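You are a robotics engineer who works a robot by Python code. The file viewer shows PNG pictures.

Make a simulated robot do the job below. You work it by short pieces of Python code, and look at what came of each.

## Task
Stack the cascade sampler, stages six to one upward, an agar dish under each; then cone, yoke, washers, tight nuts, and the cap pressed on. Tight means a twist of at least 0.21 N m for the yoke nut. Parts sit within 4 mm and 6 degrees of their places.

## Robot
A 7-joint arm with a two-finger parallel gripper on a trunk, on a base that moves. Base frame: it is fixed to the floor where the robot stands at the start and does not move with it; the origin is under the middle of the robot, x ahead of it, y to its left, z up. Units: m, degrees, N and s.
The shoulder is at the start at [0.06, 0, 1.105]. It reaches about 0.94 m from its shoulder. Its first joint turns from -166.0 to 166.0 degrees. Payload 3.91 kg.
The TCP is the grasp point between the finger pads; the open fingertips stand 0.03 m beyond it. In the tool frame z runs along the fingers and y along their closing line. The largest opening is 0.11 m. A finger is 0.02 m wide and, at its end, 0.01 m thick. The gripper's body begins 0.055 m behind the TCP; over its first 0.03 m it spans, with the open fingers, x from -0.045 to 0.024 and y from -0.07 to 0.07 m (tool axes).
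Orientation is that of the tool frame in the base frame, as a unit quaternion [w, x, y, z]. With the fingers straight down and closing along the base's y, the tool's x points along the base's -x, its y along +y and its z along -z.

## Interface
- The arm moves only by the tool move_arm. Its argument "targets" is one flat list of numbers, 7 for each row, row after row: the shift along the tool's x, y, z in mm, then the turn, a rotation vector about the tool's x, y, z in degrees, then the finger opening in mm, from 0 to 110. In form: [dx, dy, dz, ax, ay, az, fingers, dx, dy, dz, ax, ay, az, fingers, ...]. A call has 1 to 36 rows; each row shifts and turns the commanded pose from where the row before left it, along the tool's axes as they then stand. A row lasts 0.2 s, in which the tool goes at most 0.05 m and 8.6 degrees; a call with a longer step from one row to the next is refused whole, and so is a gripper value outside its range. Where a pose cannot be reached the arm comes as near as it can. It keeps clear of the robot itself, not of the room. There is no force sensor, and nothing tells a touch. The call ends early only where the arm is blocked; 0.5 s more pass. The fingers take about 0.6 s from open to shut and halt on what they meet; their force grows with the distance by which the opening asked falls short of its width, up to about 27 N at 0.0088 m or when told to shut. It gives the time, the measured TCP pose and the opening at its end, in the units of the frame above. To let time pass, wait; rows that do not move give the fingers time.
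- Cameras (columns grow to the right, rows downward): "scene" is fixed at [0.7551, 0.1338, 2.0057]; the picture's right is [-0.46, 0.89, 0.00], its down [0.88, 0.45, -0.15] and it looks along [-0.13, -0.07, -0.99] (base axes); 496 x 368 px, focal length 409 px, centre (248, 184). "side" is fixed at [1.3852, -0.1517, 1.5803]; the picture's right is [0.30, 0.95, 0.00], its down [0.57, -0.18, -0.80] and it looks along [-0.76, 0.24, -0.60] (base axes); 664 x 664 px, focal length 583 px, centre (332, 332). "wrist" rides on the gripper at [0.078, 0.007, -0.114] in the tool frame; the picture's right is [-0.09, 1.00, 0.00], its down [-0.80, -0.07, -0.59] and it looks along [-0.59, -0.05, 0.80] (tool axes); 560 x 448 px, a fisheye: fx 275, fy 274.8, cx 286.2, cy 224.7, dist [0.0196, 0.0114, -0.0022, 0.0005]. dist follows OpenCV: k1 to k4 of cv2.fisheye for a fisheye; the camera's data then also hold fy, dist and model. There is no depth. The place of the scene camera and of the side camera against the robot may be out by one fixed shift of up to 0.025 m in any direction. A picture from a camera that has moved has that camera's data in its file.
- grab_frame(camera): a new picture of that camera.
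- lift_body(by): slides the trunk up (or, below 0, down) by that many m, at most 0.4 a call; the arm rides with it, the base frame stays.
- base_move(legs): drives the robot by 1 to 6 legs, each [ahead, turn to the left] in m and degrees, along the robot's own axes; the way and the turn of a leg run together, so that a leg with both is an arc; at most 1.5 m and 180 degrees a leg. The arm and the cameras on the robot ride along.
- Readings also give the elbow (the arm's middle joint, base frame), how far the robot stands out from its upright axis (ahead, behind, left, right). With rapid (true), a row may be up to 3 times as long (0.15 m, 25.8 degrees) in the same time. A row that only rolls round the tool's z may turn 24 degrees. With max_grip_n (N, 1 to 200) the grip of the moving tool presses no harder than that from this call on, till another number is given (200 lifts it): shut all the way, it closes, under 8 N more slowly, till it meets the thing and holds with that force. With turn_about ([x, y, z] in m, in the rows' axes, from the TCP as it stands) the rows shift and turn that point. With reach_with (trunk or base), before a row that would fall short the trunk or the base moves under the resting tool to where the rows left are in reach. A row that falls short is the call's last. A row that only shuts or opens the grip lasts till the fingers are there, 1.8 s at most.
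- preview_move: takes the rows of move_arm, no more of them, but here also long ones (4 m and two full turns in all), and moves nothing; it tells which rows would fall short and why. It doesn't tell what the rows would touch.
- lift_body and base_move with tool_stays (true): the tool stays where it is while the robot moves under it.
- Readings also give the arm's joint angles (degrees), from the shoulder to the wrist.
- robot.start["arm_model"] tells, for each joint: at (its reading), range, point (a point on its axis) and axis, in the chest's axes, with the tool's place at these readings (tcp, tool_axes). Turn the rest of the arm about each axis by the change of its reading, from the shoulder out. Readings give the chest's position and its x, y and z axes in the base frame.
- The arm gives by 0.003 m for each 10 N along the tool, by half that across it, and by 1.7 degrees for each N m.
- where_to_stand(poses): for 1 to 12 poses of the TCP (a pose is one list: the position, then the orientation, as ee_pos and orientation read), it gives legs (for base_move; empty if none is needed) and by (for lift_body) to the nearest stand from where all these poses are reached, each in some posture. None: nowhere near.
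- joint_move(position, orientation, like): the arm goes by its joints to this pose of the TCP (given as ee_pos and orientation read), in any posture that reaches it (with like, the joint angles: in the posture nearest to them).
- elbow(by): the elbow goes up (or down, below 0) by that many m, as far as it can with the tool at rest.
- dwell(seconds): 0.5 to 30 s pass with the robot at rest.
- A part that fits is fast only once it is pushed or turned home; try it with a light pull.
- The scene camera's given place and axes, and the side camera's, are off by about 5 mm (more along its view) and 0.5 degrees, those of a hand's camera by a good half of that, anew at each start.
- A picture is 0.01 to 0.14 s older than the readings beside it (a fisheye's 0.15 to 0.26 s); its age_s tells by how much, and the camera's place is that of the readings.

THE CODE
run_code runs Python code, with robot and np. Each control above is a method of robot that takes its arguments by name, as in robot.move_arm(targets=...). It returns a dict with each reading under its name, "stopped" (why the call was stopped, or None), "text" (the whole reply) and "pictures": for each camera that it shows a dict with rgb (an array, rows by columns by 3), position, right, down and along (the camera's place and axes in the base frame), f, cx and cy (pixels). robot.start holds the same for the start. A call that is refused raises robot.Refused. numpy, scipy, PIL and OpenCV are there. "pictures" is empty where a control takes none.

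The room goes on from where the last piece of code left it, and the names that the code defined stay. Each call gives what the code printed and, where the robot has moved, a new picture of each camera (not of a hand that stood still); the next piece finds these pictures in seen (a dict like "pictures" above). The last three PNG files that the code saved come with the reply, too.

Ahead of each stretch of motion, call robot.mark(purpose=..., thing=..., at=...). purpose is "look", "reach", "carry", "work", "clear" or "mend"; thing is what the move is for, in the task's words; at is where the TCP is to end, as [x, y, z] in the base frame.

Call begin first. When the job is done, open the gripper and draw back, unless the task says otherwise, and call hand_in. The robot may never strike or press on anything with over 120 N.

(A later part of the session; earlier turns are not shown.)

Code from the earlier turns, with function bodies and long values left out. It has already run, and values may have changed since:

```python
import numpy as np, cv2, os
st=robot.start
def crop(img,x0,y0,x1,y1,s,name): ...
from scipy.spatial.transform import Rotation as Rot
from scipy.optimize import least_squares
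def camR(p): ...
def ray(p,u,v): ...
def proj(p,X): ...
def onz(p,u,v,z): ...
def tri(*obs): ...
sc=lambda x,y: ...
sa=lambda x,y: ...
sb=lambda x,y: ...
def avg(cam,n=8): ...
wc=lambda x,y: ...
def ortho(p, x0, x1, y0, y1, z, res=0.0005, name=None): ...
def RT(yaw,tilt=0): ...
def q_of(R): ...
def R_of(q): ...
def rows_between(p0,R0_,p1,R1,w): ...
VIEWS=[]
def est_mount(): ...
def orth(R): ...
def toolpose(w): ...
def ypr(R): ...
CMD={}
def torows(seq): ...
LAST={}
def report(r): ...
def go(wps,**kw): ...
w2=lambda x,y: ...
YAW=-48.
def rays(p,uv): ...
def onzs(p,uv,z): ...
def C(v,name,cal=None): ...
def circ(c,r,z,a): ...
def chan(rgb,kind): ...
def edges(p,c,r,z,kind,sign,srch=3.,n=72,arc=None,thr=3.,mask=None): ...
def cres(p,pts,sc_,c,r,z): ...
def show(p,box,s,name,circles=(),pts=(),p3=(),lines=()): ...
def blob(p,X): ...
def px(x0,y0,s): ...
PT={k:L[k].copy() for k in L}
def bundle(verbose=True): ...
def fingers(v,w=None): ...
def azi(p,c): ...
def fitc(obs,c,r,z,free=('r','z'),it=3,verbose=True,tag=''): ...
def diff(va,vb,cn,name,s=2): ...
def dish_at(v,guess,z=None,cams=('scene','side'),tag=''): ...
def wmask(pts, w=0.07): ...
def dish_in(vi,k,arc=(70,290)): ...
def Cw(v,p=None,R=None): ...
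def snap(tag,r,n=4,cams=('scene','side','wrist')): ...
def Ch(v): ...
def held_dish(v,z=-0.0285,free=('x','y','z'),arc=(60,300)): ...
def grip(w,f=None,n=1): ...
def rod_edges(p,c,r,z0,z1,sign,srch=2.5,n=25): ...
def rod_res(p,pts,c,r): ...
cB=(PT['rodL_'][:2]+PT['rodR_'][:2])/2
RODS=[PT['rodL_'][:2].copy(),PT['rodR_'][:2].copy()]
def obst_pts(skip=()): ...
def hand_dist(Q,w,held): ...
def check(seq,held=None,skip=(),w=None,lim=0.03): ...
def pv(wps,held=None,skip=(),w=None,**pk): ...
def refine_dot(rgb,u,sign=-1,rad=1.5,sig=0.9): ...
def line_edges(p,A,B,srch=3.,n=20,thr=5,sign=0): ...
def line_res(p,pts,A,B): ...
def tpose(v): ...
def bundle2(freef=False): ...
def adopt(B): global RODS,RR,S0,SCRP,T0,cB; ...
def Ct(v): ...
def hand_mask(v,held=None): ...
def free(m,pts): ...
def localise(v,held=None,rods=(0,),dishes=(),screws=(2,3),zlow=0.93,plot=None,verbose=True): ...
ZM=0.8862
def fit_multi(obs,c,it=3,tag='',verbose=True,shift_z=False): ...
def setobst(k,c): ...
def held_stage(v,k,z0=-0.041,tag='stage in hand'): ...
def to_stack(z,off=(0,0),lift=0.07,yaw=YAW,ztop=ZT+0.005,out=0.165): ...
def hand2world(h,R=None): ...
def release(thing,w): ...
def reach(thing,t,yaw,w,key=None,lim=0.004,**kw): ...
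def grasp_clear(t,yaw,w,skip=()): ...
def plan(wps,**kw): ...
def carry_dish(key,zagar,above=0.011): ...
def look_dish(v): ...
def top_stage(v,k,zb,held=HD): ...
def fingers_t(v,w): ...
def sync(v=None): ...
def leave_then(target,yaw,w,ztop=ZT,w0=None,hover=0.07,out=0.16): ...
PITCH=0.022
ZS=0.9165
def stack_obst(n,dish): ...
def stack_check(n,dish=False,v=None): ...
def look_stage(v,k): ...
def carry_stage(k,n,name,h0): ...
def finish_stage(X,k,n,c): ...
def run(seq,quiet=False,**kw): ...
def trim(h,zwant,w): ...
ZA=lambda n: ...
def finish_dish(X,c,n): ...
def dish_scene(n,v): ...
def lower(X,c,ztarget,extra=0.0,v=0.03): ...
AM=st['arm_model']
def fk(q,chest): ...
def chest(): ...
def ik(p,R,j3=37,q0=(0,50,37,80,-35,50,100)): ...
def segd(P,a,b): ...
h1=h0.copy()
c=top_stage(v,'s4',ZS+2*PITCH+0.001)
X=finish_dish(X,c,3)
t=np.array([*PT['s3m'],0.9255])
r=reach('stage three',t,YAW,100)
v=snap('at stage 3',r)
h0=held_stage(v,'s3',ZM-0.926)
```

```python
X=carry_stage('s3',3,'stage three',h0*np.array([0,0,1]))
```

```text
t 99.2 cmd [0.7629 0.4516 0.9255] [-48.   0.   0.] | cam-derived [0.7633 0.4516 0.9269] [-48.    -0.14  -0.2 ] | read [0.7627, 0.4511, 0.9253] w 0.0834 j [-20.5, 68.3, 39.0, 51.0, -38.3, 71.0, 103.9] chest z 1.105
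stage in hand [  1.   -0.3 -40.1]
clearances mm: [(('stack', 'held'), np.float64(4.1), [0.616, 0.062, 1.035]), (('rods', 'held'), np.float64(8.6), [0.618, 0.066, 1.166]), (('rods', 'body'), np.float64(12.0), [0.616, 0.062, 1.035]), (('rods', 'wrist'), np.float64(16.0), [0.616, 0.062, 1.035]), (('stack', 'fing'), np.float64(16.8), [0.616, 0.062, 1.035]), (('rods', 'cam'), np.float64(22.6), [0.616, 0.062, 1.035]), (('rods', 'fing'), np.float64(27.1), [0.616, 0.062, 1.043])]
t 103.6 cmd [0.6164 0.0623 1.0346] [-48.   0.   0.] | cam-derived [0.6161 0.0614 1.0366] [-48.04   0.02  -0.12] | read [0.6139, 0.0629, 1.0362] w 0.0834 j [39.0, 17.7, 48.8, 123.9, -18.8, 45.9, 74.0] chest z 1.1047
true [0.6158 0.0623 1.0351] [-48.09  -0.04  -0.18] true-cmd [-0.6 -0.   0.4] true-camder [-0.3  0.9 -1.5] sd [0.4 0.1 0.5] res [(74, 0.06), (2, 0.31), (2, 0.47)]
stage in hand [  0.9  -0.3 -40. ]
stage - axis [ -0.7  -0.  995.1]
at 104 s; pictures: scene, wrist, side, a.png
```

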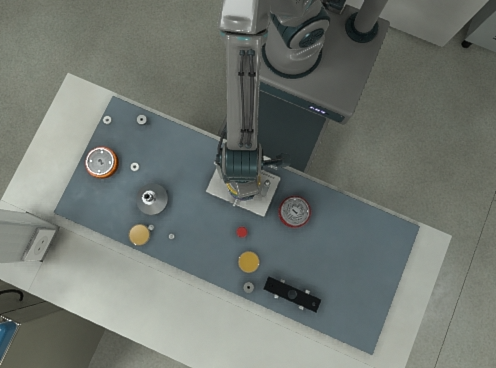

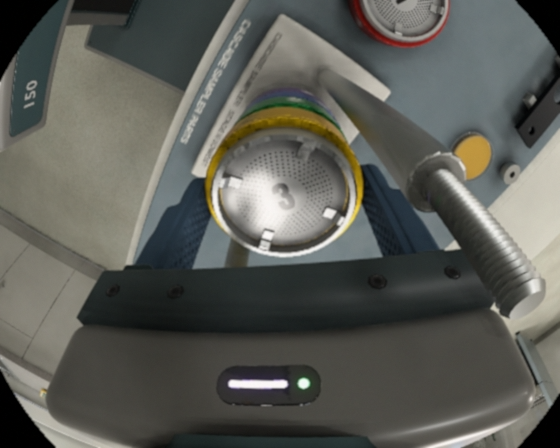

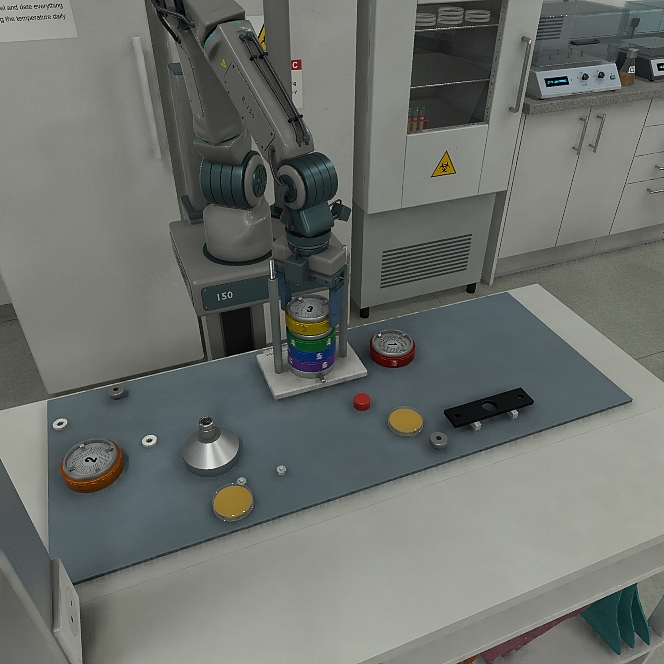

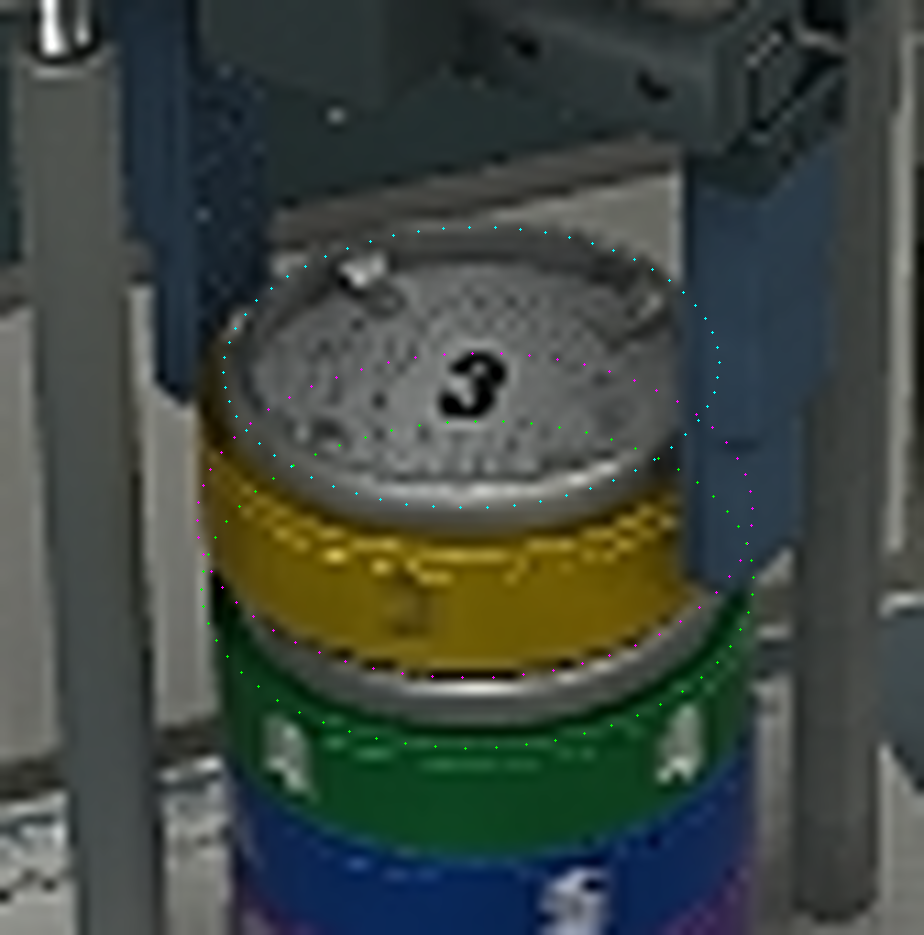

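```python
X=finish_stage(X,'s3',3,cB+[0.0003,0.0003])
assert np.hypot(*(X[:2]-cB))<0.002 and X[2]<ZS+3*PITCH+0.0015 and not LAST['r']['stopped']
r=release('stage three',98); assert not r['stopped']
stack_obst(4,False)
print([(y,grasp_clear([*PT['dB'][:2],0.923],y,70,('dB',))) for y in(-35,-30,-25)])
t=np.array([*PT['dB'][:2],0.9226])
r=reach('agar dish',t,-28,70); print(r['elbow'])
v=snap('at dish B',r); h0=held_dish(v); stack_check(4)
```

```text
move mm [  1.    0.4 -13.6]
t 104.7 cmd [0.6174 0.0627 1.0211] [-48.   0.   0.] | cam-derived [0.6163 0.0627 1.0225] [-48.15  -0.06  -0.2 ] | read [0.6164, 0.0632, 1.0218] w 0.0834 j [37.3, 19.3, 47.3, 124.6, -20.6, 44.0, 75.8] chest z 1.1048
true [0.6169 0.062  1.0232] [-48.08  -0.07  -0.25] true-cmd [-0.5 -0.6  2.2] true-camder [ 0.6 -0.6  0.7] sd [0.4 0.1 0.5] res [(71, 0.05), (2, 0.45), (2, 0.46)]
stage in hand [  0.9  -0.3 -40. ]
stage - axis [  0.3  -0.2 983.2]
[(-35, [('nutB', np.float64(9.8)), ('yoke', np.float64(16.0))]), (-30, [('nutB', np.float64(13.2)), ('yoke', np.float64(15.9))]), (-25, [('nutB', np.float64(16.7)), ('yoke', np.float64(16.5))])]
clearances mm: [(('stack', 'fing'), np.float64(5.1), [0.617, 0.063, 1.025]), (('dB', 'fing'), np.float64(7.0), [0.789, 0.169, 0.927]), (('rods', 'wrist'), np.float64(11.7), [0.617, 0.063, 1.025]), (('rods', 'body'), np.float64(13.0), [0.617, 0.063, 1.034]), (('nutB', 'fing'), np.float64(14.6), [0.789, 0.169, 0.923]), (('yoke', 'fing'), np.float64(15.9), [0.789, 0.169, 0.923]), (('rods', 'cam'), np.float64(18.0), [0.617, 0.063, 1.025])]
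17 every row is in reach
t 109.1 cmd [0.7885 0.169  0.9226] [-28.   0.   0.] | cam-derived [0.7855 0.1697 0.9221] [-27.97   0.36  -0.21] | read [0.7875, 0.1706, 0.9219] w 0.0704 j [14.8, 53.9, 42.2, 87.8, -41.2, 55.0, 72.4] chest z 1.1048
[0.5556, -0.0242, 1.3043]
dish in hand [ 0.0034  0.0016  0.0263 -0.0282] n 60 med 0.1 sd mm [0.15 0.04 0.19]
at 109 s; pictures: scene, wrist, side, a.png
```

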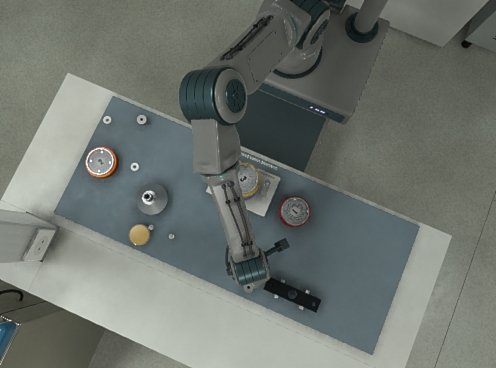

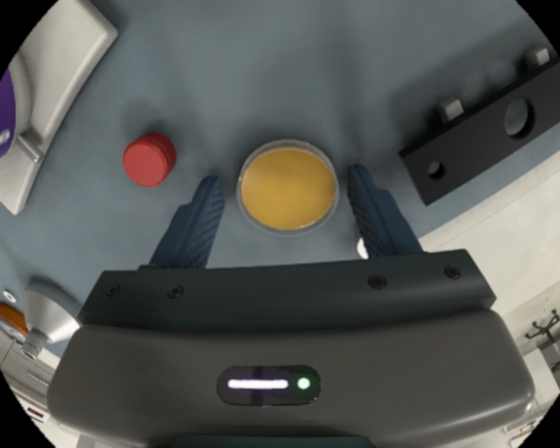

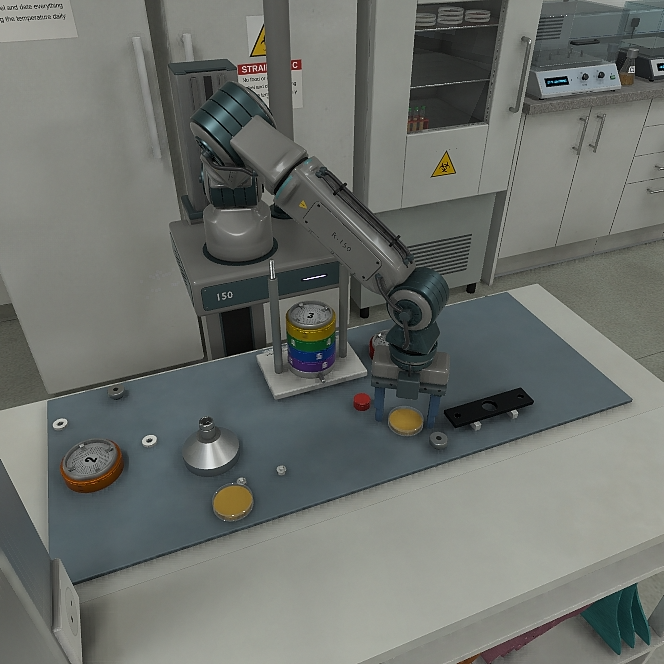

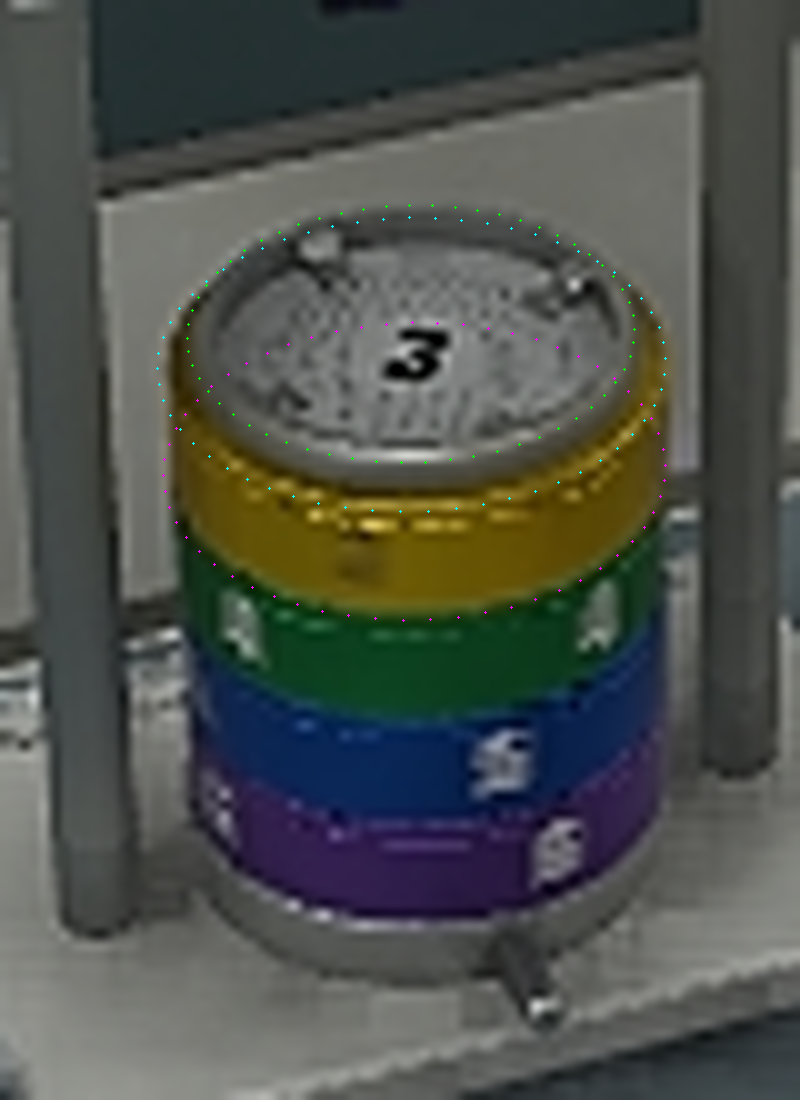

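```python
run([(CMD['p']+hand2world(np.r_[h0[:2]*0.7,0],CMD['R'])+[0,0,0.0014],CMD['R'],65.)],quiet=True)
X=carry_dish('dB',ZA(4))
v=VIEWS[-1]; c=top_stage(v,'s3',ZS+3*PITCH+0.001); print((c[:2]-cB)*1000)
show(Ct(v),(190,80,390,280),5,'b.png',circles=[(c,0.037,ZS+4*PITCH+0.006),(c,0.0338,ZS+4*PITCH+0.006)]);
```

```text
t 111.6 cmd [0.7911 0.1689 0.924 ] [-28.   0.   0.] | cam-derived [0.79   0.1684 0.9247] [-27.97   0.33  -0.17] | read [0.789, 0.17, 0.9239] w 0.0546 j [14.7, 54.1, 42.1, 87.0, -41.0, 55.6, 72.0] chest z 1.1048
dish in hand [ 0.001  -0.0003  0.0263 -0.031 ] n 60 med 0.1 sd mm [0.14 0.04 0.19]
clearances mm: [(('stack', 'held'), np.float64(8.5), [0.616, 0.062, 1.056]), (('nutB', 'fing'), np.float64(14.5), [0.791, 0.169, 0.929]), (('rods', 'body'), np.float64(15.1), [0.616, 0.062, 1.056]), (('stack', 'fing'), np.float64(15.5), [0.616, 0.062, 1.056]), (('nutB', 'held'), np.float64(20.2), [0.791, 0.169, 0.929]), (('yoke', 'fing'), np.float64(22.2), [0.791, 0.169, 0.929]), (('rods', 'held'), np.float64(24.0), [0.616, 0.062, 1.126])]
t 115.6 cmd [0.6164 0.0622 1.056 ] [-48.   0.   0.] | cam-derived [0.6141 0.0631 1.0539] [-47.97   0.06  -0.05] | read [0.6143, 0.0637, 1.0546] w 0.0546 j [42.0, 15.8, 51.8, 122.7, -16.6, 48.7, 72.0] chest z 1.105
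true [0.6158 0.0631 1.0554] [-48.06   0.02  -0.04] true-cmd [-0.6  0.9 -0.5] true-camder [1.8 0.  1.5] sd [0.5 0.1 0.7] res [(75, 0.05), (2, 1.4), (2, 0.99)]
dish in hand [ 0.0009 -0.0005  0.0263 -0.0303] n 60 med 0.3 sd mm [0.18 0.06 0.23]
dish - axis [  -0.8    0.9 1025.2]
top stage [0.6164 0.0619 0.    ] res [(4, -0.41), (7, -1.09), (39, 0.01)]
[-0.4143  0.6526]
at 116 s; pictures: scene, wrist, side, b.png
```

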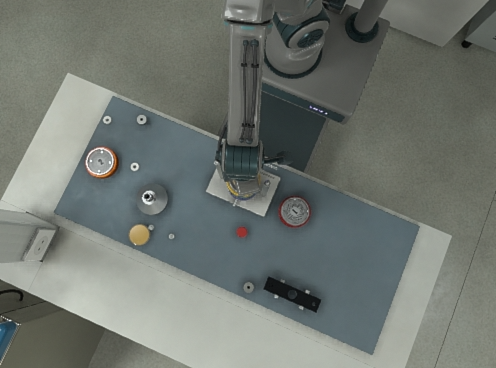

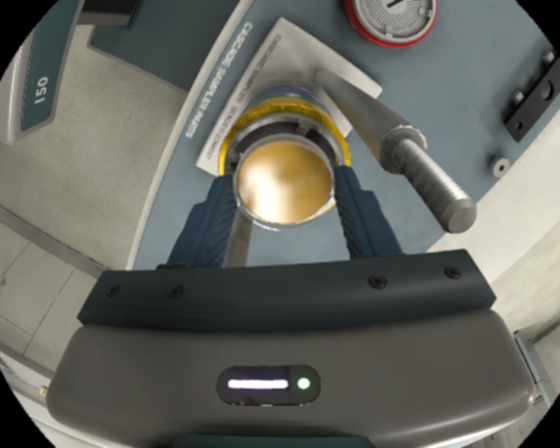

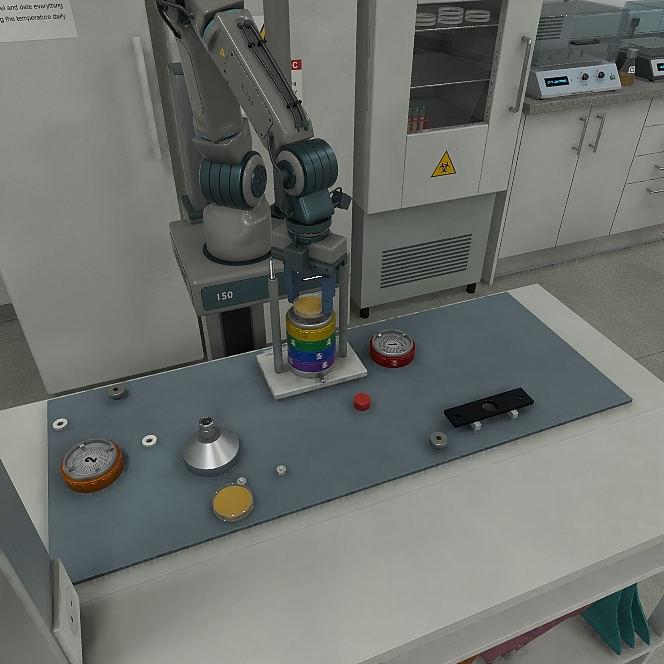

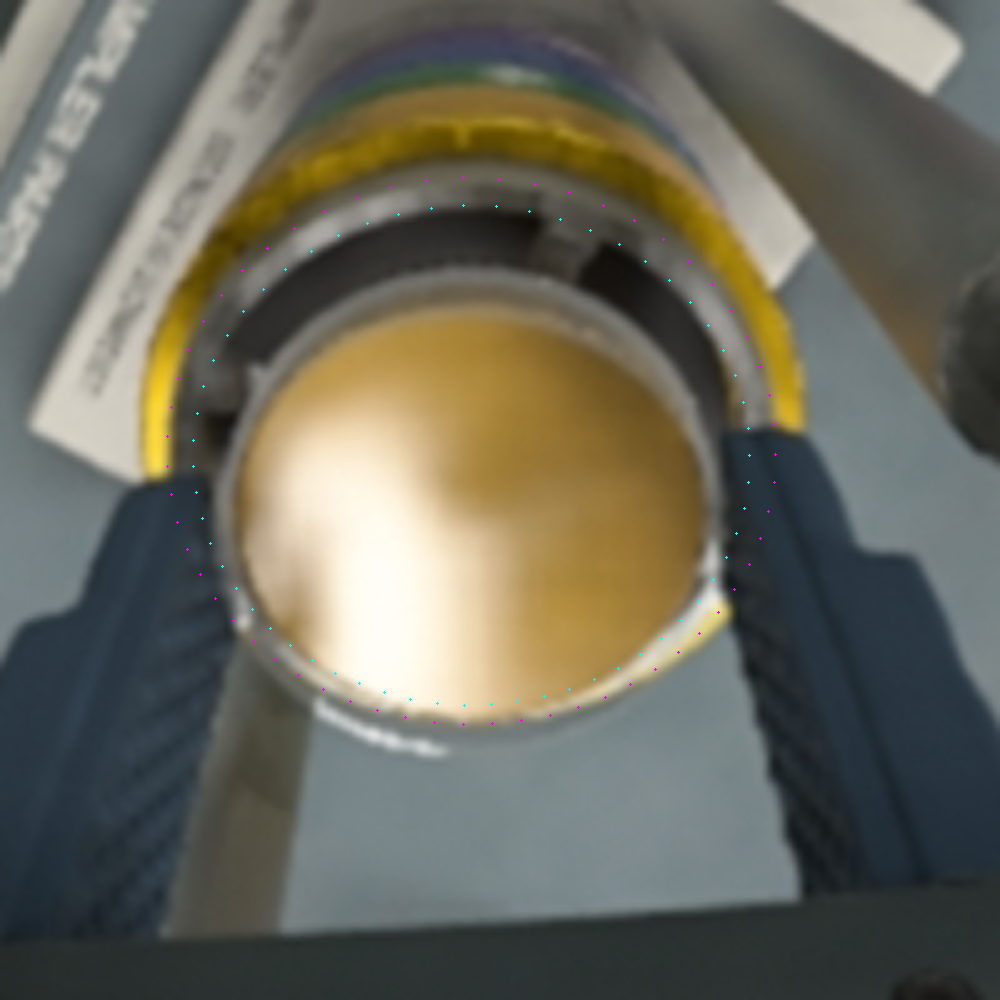

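```python
X=finish_dish(X,c,4)
assert np.hypot(*(X[:2]-c[:2]))<0.0018 and X[2]<0.9266+4*PITCH+0.0016 and not LAST['r']['stopped']
r=release('agar dish',72); assert not r['stopped']
stack_obst(4,True)
t=np.array([*PT['s2m'],0.9255])
r=reach('stage two',t,YAW,100); print(r['elbow'])
v=snap('at stage 2',r); h0=held_stage(v,'s2',ZM-0.926); stack_check(4,dish=True)
```

```text
move mm [  0.4   0.3 -11.7]
t 116.5 cmd [0.6168 0.0625 1.0443] [-48.   0.   0.] | cam-derived [0.6159 0.0624 1.0449] [-47.86  -0.03  -0.14] | read [0.6161, 0.0636, 1.0449] w 0.0546 j [40.7, 17.2, 50.7, 123.1, -18.1, 47.4, 73.3] chest z 1.105
true [0.6167 0.063  1.0452] [-47.94  -0.06  -0.13] true-cmd [-0.2  0.5  0.9] true-camder [0.8 0.6 0.3] sd [0.5 0.1 0.5] res [(77, 0.05), (2, 1.1), (2, 1.24)]
dish in hand [ 0.001  -0.0004  0.0263 -0.0305] n 60 med 0.11 sd mm [0.18 0.05 0.23]
dish - axis [   0.2    0.6 1014.7]
clearances mm: [(('stack', 'fing'), np.float64(7.2), [0.617, 0.063, 1.048]), (('s2', 'fing'), np.float64(7.9), [0.738, -0.306, 0.939]), (('rods', 'body'), np.float64(15.6), [0.617, 0.063, 1.048]), (('rods', 'fing'), np.float64(26.5), [0.617, 0.063, 1.048]), (('rods', 'wrist'), np.float64(27.0), [0.617, 0.063, 1.048])]
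19 every row is in reach
t 121.3 cmd [ 0.738  -0.306   0.9255] [-48.   0.   0.] | cam-derived [ 0.7374 -0.308   0.926 ] [-47.7    0.01  -0.41] | read [0.7363, -0.3063, 0.9261] w 0.0998 j [56.3, 52.4, 32.6, 83.1, -32.1, 54.1, 37.3] chest z 1.1055
[0.4449, -0.2307, 1.3112]
stage in hand [  2.4   2.7 -42.3]
dish in seat: off mm [-1.5  1.2] agar z 1.0132 over shoulder 8.7
at 121 s; pictures: scene, wrist, side, a.png
```

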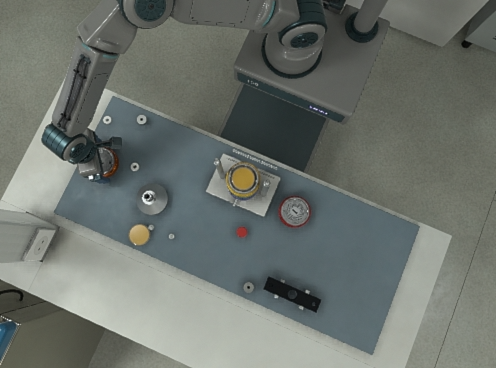

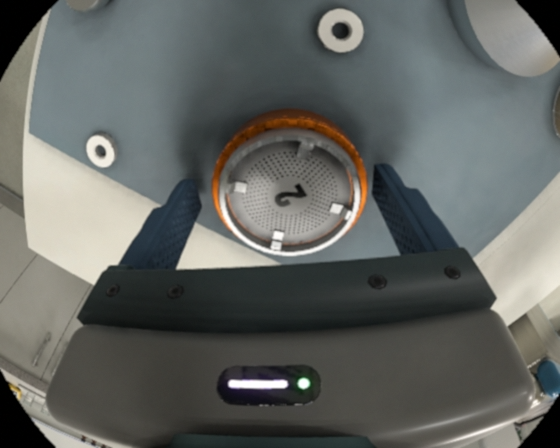

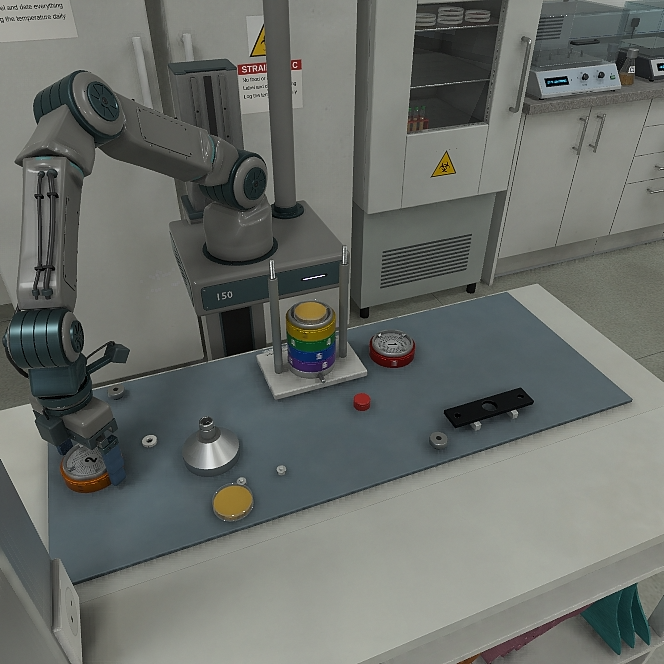

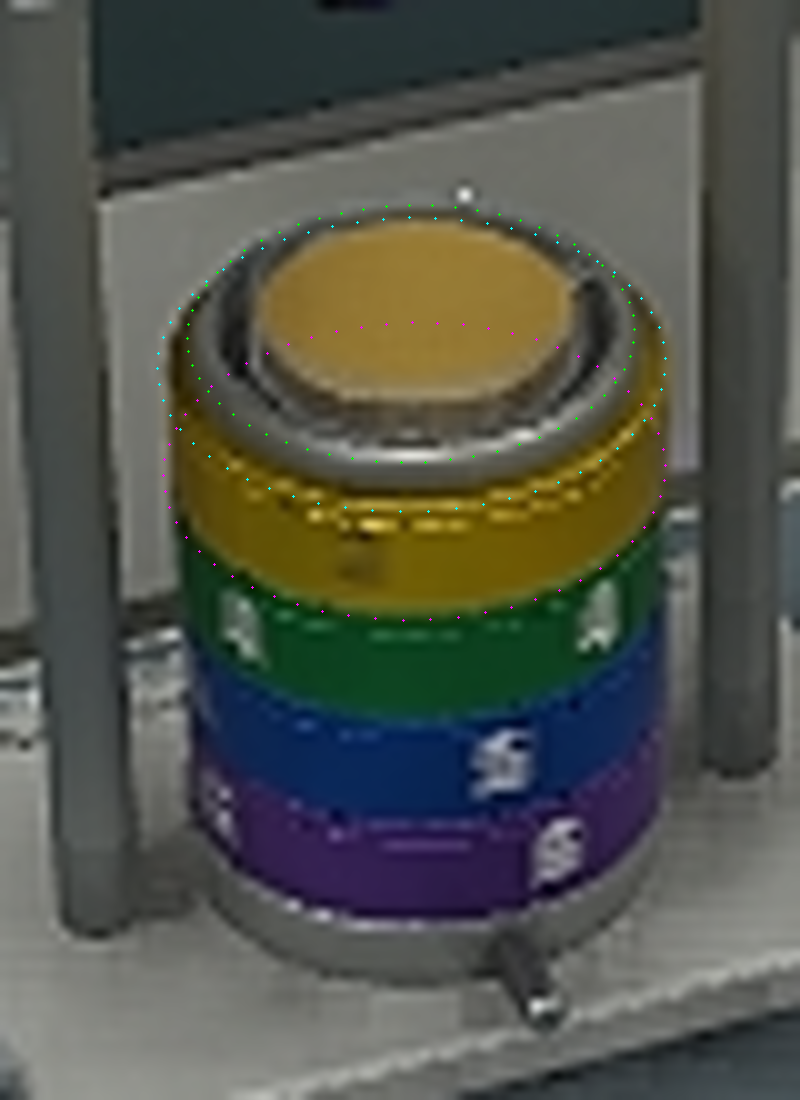

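```python
vS2=v
X=carry_stage('s2',4,'stage two',h0*np.array([.75,.75,1]))
```

```text
t 122.9 cmd [ 0.7407 -0.306   0.9255] [-48.   0.   0.] | cam-derived [ 0.7394 -0.3055  0.9262] [-47.9    0.04  -0.16] | read [0.7384, -0.3054, 0.925] w 0.0828 j [56.0, 52.7, 32.6, 82.5, -32.0, 54.3, 37.4] chest z 1.1055
stage in hand [  0.7  -0.3 -39.7]
clearances mm: [(('stack', 'held'), np.float64(3.7), [0.617, 0.062, 1.056]), (('rods', 'held'), np.float64(9.7), [0.617, 0.062, 1.056]), (('rods', 'body'), np.float64(15.1), [0.617, 0.062, 1.056]), (('stack', 'fing'), np.float64(16.4), [0.617, 0.062, 1.056]), (('rods', 'fing'), np.float64(27.5), [0.617, 0.062, 1.056])]
t 127.2 cmd [0.6166 0.062  1.0562] [-48.   0.   0.] | cam-derived [0.6161 0.0608 1.0553] [-47.95   0.1   -0.31] | read [0.6167, 0.0631, 1.0564] w 0.0828 j [42.7, 16.1, 52.5, 122.4, -16.9, 49.1, 72.2] chest z 1.1046
true [0.6157 0.0614 1.0565] [-48.03   0.13  -0.25] true-cmd [-0.9 -0.6  0.3] true-camder [-0.4  0.6  1.2] sd [0.4 0.1 0.5] res [(79, 0.04), (2, 0.32), (2, 0.66)]
stage in hand [  1.   -0.4 -39.9]
stage - axis [  -0.9   -0.9 1016.6]
at 127 s; pictures: scene, wrist, side, a.png
```

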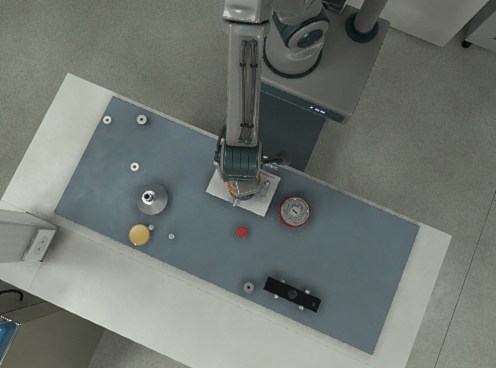

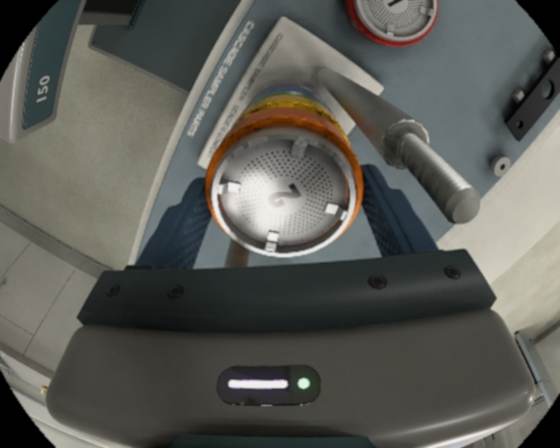

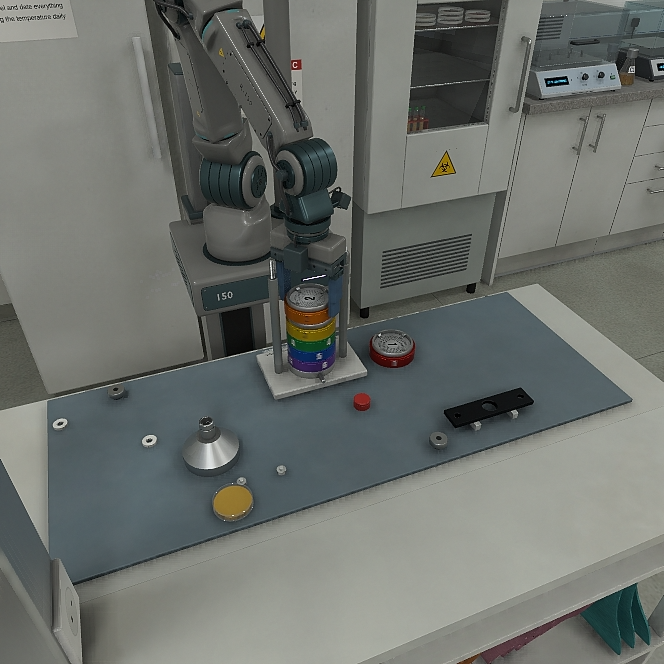

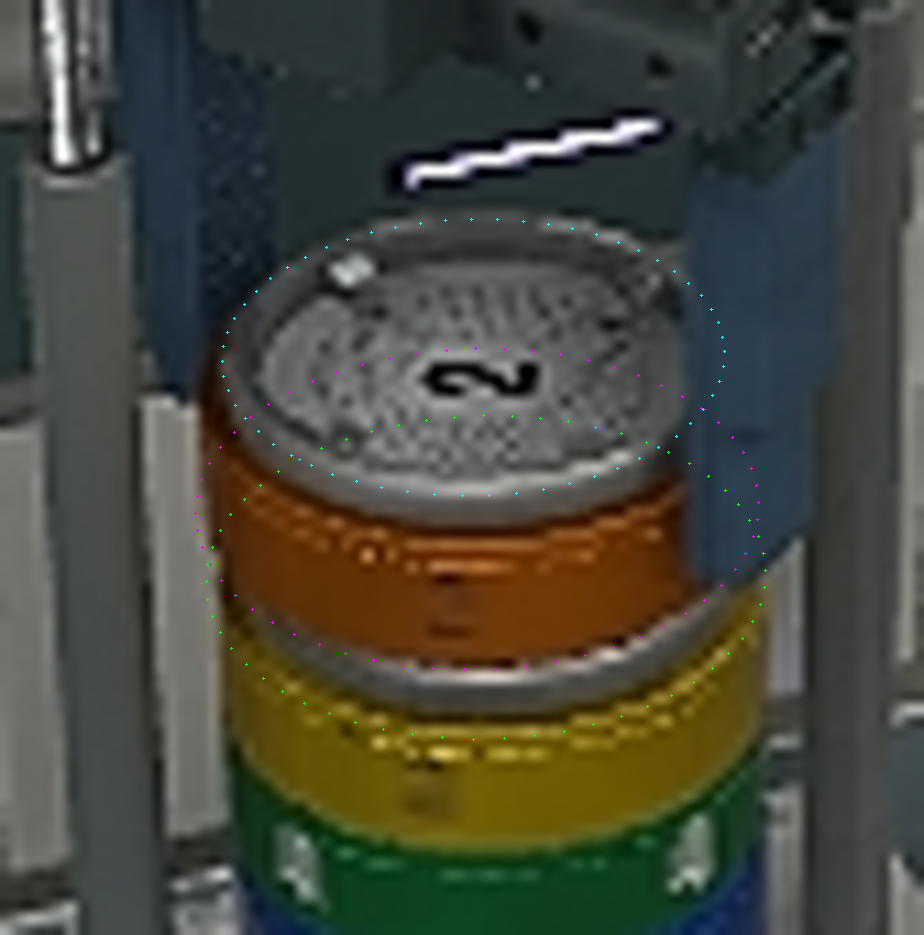

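```python
X=finish_stage(X,'s2',4,cB+[0.0,0.0003])
assert np.hypot(*(X[:2]-cB))<0.002 and X[2]<ZS+4*PITCH+0.0015 and not LAST['r']['stopped']
r=release('stage two',98); assert not r['stopped']
stack_obst(5,False)
t=np.array([*(PT['dA'][:2]+[0.0018,0.0003]),0.9230])
r=reach('agar dish',t,-40,70,hover=0.1); print(r['elbow'])
v=snap('at dish A',r); h0=held_dish(v); stack_check(5)
```

```text
move mm [  0.8   1.  -13.2]
t 128.3 cmd [0.6174 0.063  1.043 ] [-48.   0.   0.] | cam-derived [0.6195 0.0622 1.0433] [-47.98   0.12  -0.08] | read [0.6161, 0.0633, 1.0433] w 0.0828 j [41.2, 17.5, 51.3, 123.0, -18.5, 47.5, 73.7] chest z 1.1047
true [0.6171 0.0619 1.044 ] [-48.06   0.05  -0.11] true-cmd [-0.3 -1.   1.1] true-camder [-2.4 -0.3  0.8] sd [0.5 0.1 0.5] res [(77, 0.07), (2, 0.86), (2, 1.12)]
stage in hand [  0.9  -0.3 -39.9]
stage - axis [   0.6   -0.3 1004.1]
clearances mm: [(('stack', 'fing'), np.float64(4.9), [0.617, 0.063, 1.048]), (('dA', 'fing'), np.float64(5.6), [0.862, -0.121, 0.923]), (('rods', 'body'), np.float64(16.3), [0.617, 0.063, 1.052]), (('cone', 'fing'), np.float64(22.5), [0.862, -0.121, 0.923]), (('rods', 'wrist'), np.float64(26.1), [0.617, 0.063, 1.048]), (('k1', 'fing'), np.float64(29.3), [0.862, -0.121, 0.932]), (('rods', 'fing'), np.float64(29.4), [0.617, 0.063, 1.09])]
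17 every row is in reach
t 132.8 cmd [ 0.862  -0.1208  0.923 ] [-40.   0.   0.] | cam-derived [ 0.8628 -0.1208  0.9241] [-40.23   0.19  -0.15] | read [0.8621, -0.1196, 0.9239] w 0.0696 j [35.5, 60.9, 38.3, 68.7, -37.5, 62.8, 49.5] chest z 1.1048
[0.5407, -0.1503, 1.2628]
dish in hand [ 0.0005 -0.0012  0.0263 -0.0306] n 60 med 0.1 sd mm [0.14 0.04 0.19]
at 133 s; pictures: scene, wrist, side, a.png
```

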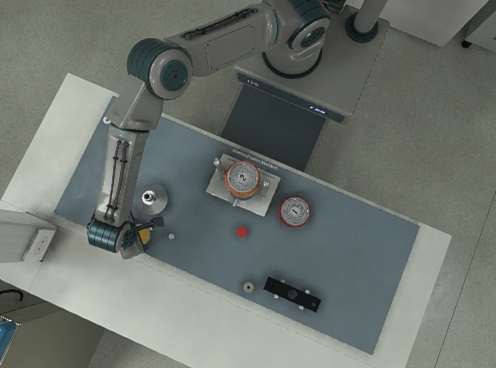

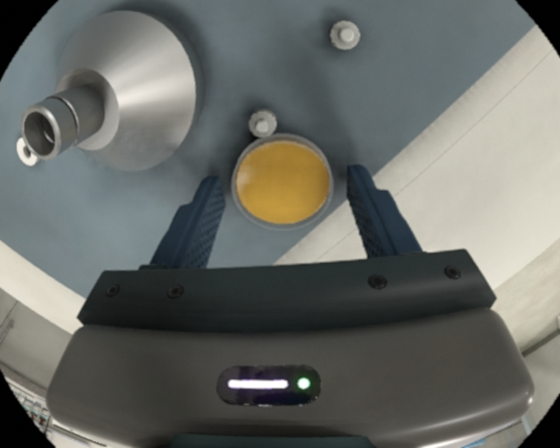

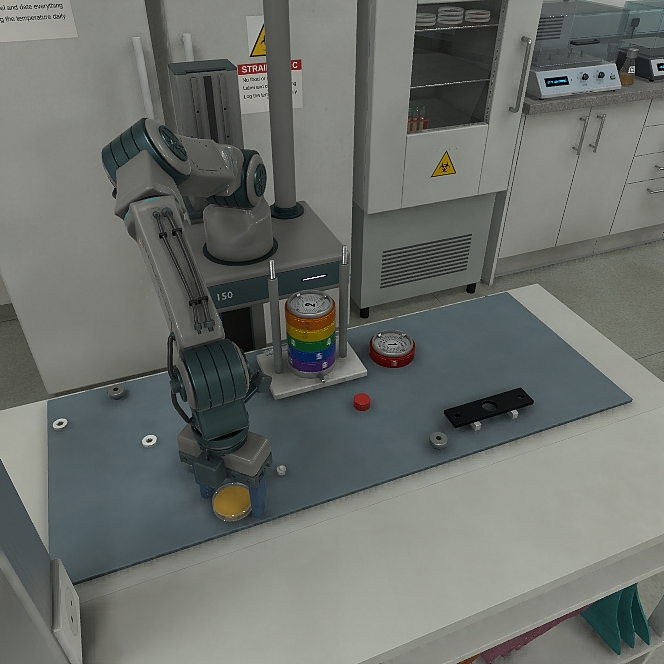

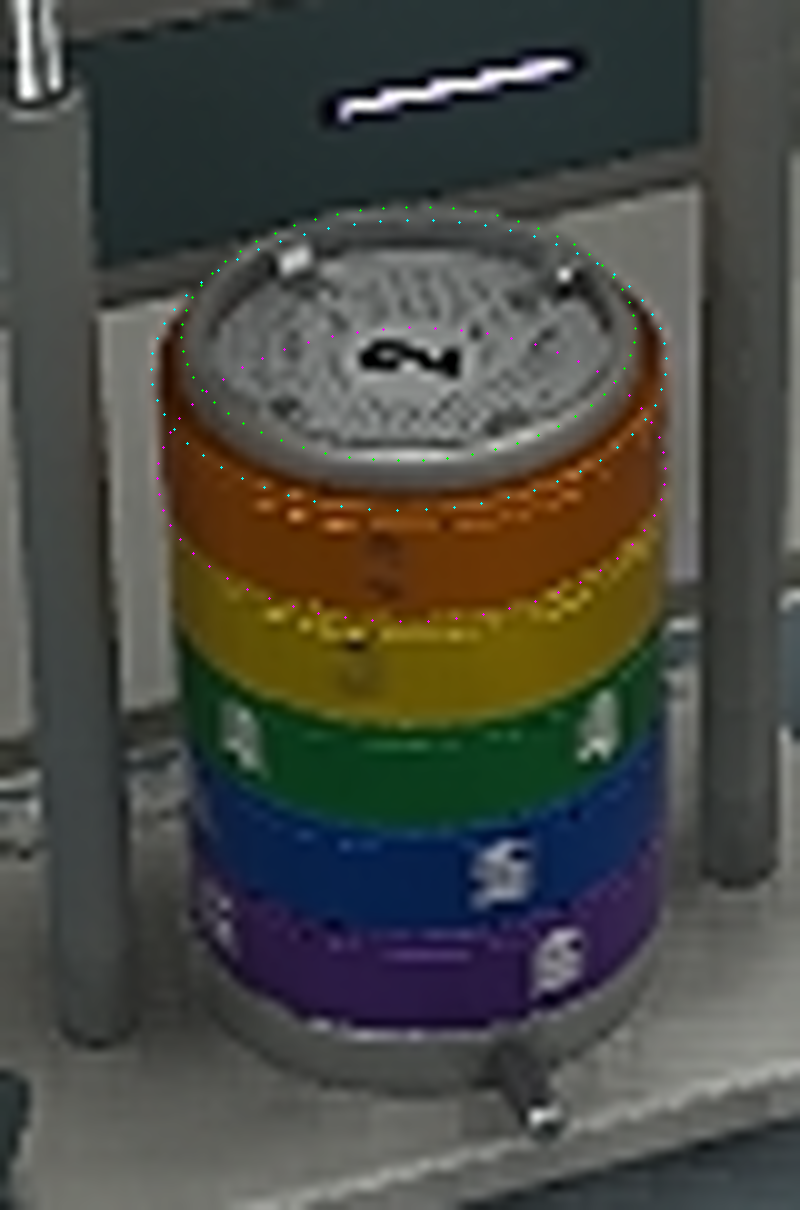

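```python
vDA=v
_ts=to_stack
def to_stack(z,off=(0,0),**kw): kw.setdefault('lift',LIFT); return _ts(z,off,**kw)
LIFT=0.10
X=carry_dish('dA',ZA(5))
LIFT=0.07
v=VIEWS[-1]; c=top_stage(v,'s2',ZS+4*PITCH+0.001); print((c[:2]-cB)*1000)
show(Ct(v),(190,80,390,280),5,'b.png',circles=[(c,0.037,ZS+5*PITCH+0.006),(c,0.0338,ZS+5*PITCH+0.006)]);
```

```text
t 134.6 cmd [ 0.862  -0.1208  0.923 ] [-40.   0.   0.] | cam-derived [ 0.8644 -0.1211  0.9231] [-39.91   0.16  -0.15] | read [0.8622, -0.1192, 0.9239] w 0.0544 j [35.4, 60.9, 38.2, 68.6, -37.4, 62.8, 49.2] chest z 1.1048
dish in hand [ 0.0004 -0.0004  0.0263 -0.031 ] n 60 med 0.1 sd mm [0.14 0.05 0.19]
clearances mm: [(('k1', 'held'), np.float64(1.2), [0.862, -0.121, 0.932]), (('stack', 'held'), np.float64(8.5), [0.617, 0.062, 1.078]), (('stack', 'fing'), np.float64(15.5), [0.617, 0.062, 1.078]), (('rods', 'body'), np.float64(17.6), [0.617, 0.062, 1.078]), (('rods', 'held'), np.float64(24.4), [0.617, 0.062, 1.096]), (('k1', 'fing'), np.float64(24.8), [0.862, -0.121, 0.932]), (('rods', 'fing'), np.float64(27.0), [0.617, 0.062, 1.096])]
t 138.6 cmd [0.6168 0.0618 1.078 ] [-48.   0.   0.] | cam-derived [0.6171 0.0607 1.0792] [-48.06  -0.03  -0.25] | read [0.6173, 0.064, 1.079] w 0.0544 j [45.5, 13.8, 55.2, 120.5, -14.5, 52.6, 70.1] chest z 1.1051
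true [0.6168 0.062  1.0797] [-48.13  -0.08  -0.2 ] true-cmd [-0.   0.2  1.7] true-camder [-0.3  1.3  0.5] sd [0.5 0.1 0.6] res [(75, 0.07), (2, 0.39), (2, 0.57)]
dish in hand [ 0.0001 -0.0005  0.0263 -0.0301] n 60 med 0.21 sd mm [0.15 0.05 0.21]
dish - axis [  -0.3    0.2 1049.6]
top stage [0.6169 0.0612 0.    ] res [(5, -0.4), (8, -1.15), (40, 0.0)]
[ 0.0582 -0.0965]
at 139 s; pictures: scene, wrist, side, b.png
```

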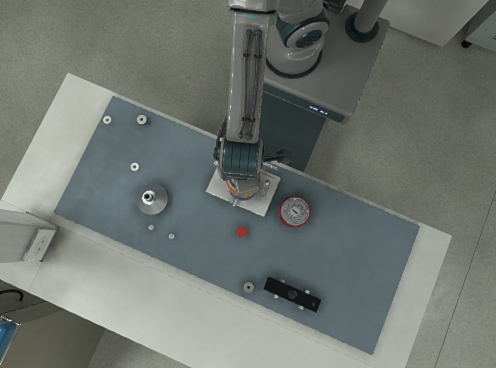

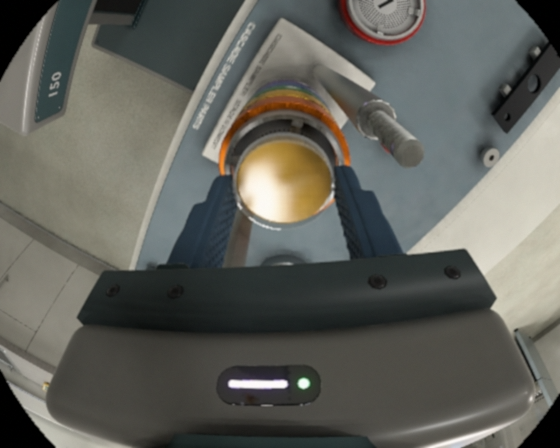

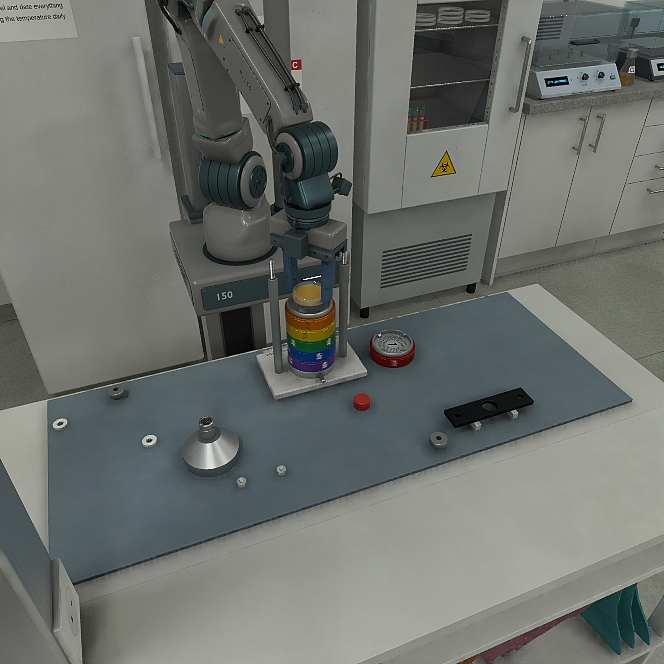

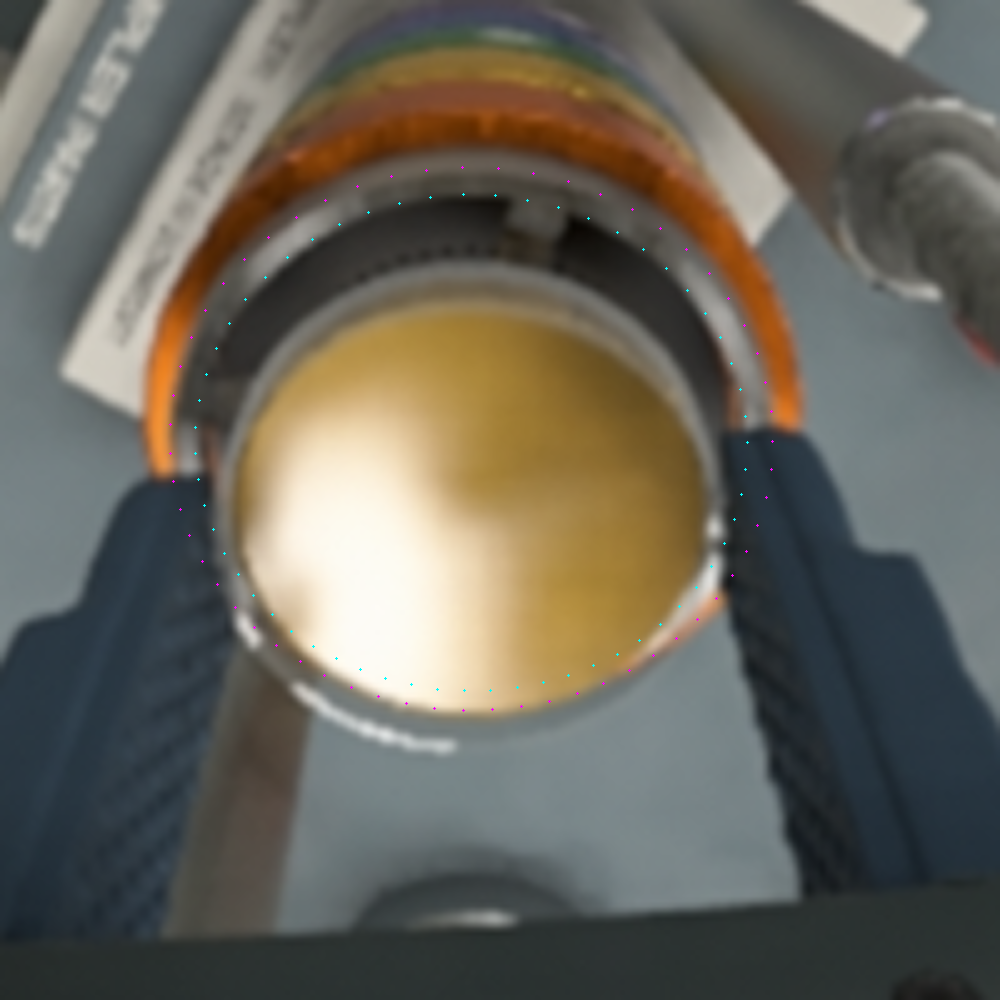

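```python
def arm_clear(p,yaw,j3s=(35,45,55)):
    out=[]
    for j3 in j3s:
        q,J=ik(np.array(p),RT(yaw),j3); out.append([round(float(min(segd(np.r_[c,1.124],J[1],J[3]),segd(np.r_[c,1.124],J[3],J[5]))),3) for c in RODS])
    return out
t=np.array([*(PT['s1m']+[0.0015,0]),0.9255])
print([arm_clear(t+[0,0,dz],YAW) for dz in(0,0.04)])
X=finish_dish(X,c,5)
assert np.hypot(*(X[:2]-c[:2]))<0.0018 and X[2]<0.9266+5*PITCH+0.0016 and not LAST['r']['stopped']
r=release('agar dish',72); assert not r['stopped']
stack_obst(5,True)
assert min(min(a) for a in arm_clear(t,YAW))>0.07
r=reach('stage one',t,YAW,100); print(r['elbow'])
v=snap('at stage 1',r); h0=held_stage(v,'s1',ZM-0.926); stack_check(5,dish=True)
```

```text
[[[0.083, 0.186], [0.078, 0.174], [0.07, 0.157]], [[0.104, 0.205], [0.102, 0.197], [0.099, 0.186]]]
move mm [  0.7  -0.1 -13. ]
t 139.7 cmd [0.6176 0.0617 1.065 ] [-48.   0.   0.] | cam-derived [0.6171 0.0619 1.0662] [-47.99  -0.06  -0.29] | read [0.6167, 0.0632, 1.0667] w 0.0544 j [44.1, 15.3, 54.1, 121.4, -16.2, 50.9, 71.7] chest z 1.1051
true [0.6175 0.062  1.0673] [-48.04  -0.09  -0.29] true-cmd [-0.1  0.3  2.3] true-camder [0.4 0.1 1. ] sd [0.4 0.1 0.6] res [(74, 0.04), (2, 0.62), (2, 0.22)]
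dish in hand [ 0.0002 -0.0004  0.0263 -0.0301] n 60 med 0.1 sd mm [0.16 0.04 0.2 ]
dish - axis [   0.4    0.1 1037.2]
Traceback (most recent call last):
  File "code60", line 13, in <module>
    assert min(min(a) for a in arm_clear(t,YAW))>0.07
           ^^^^^^^^^^^^^^^^^^^^^^^^^^^^^^^^^^^^^^^^^^
AssertionError
at 140 s; pictures: scene, wrist, side, a.png
```

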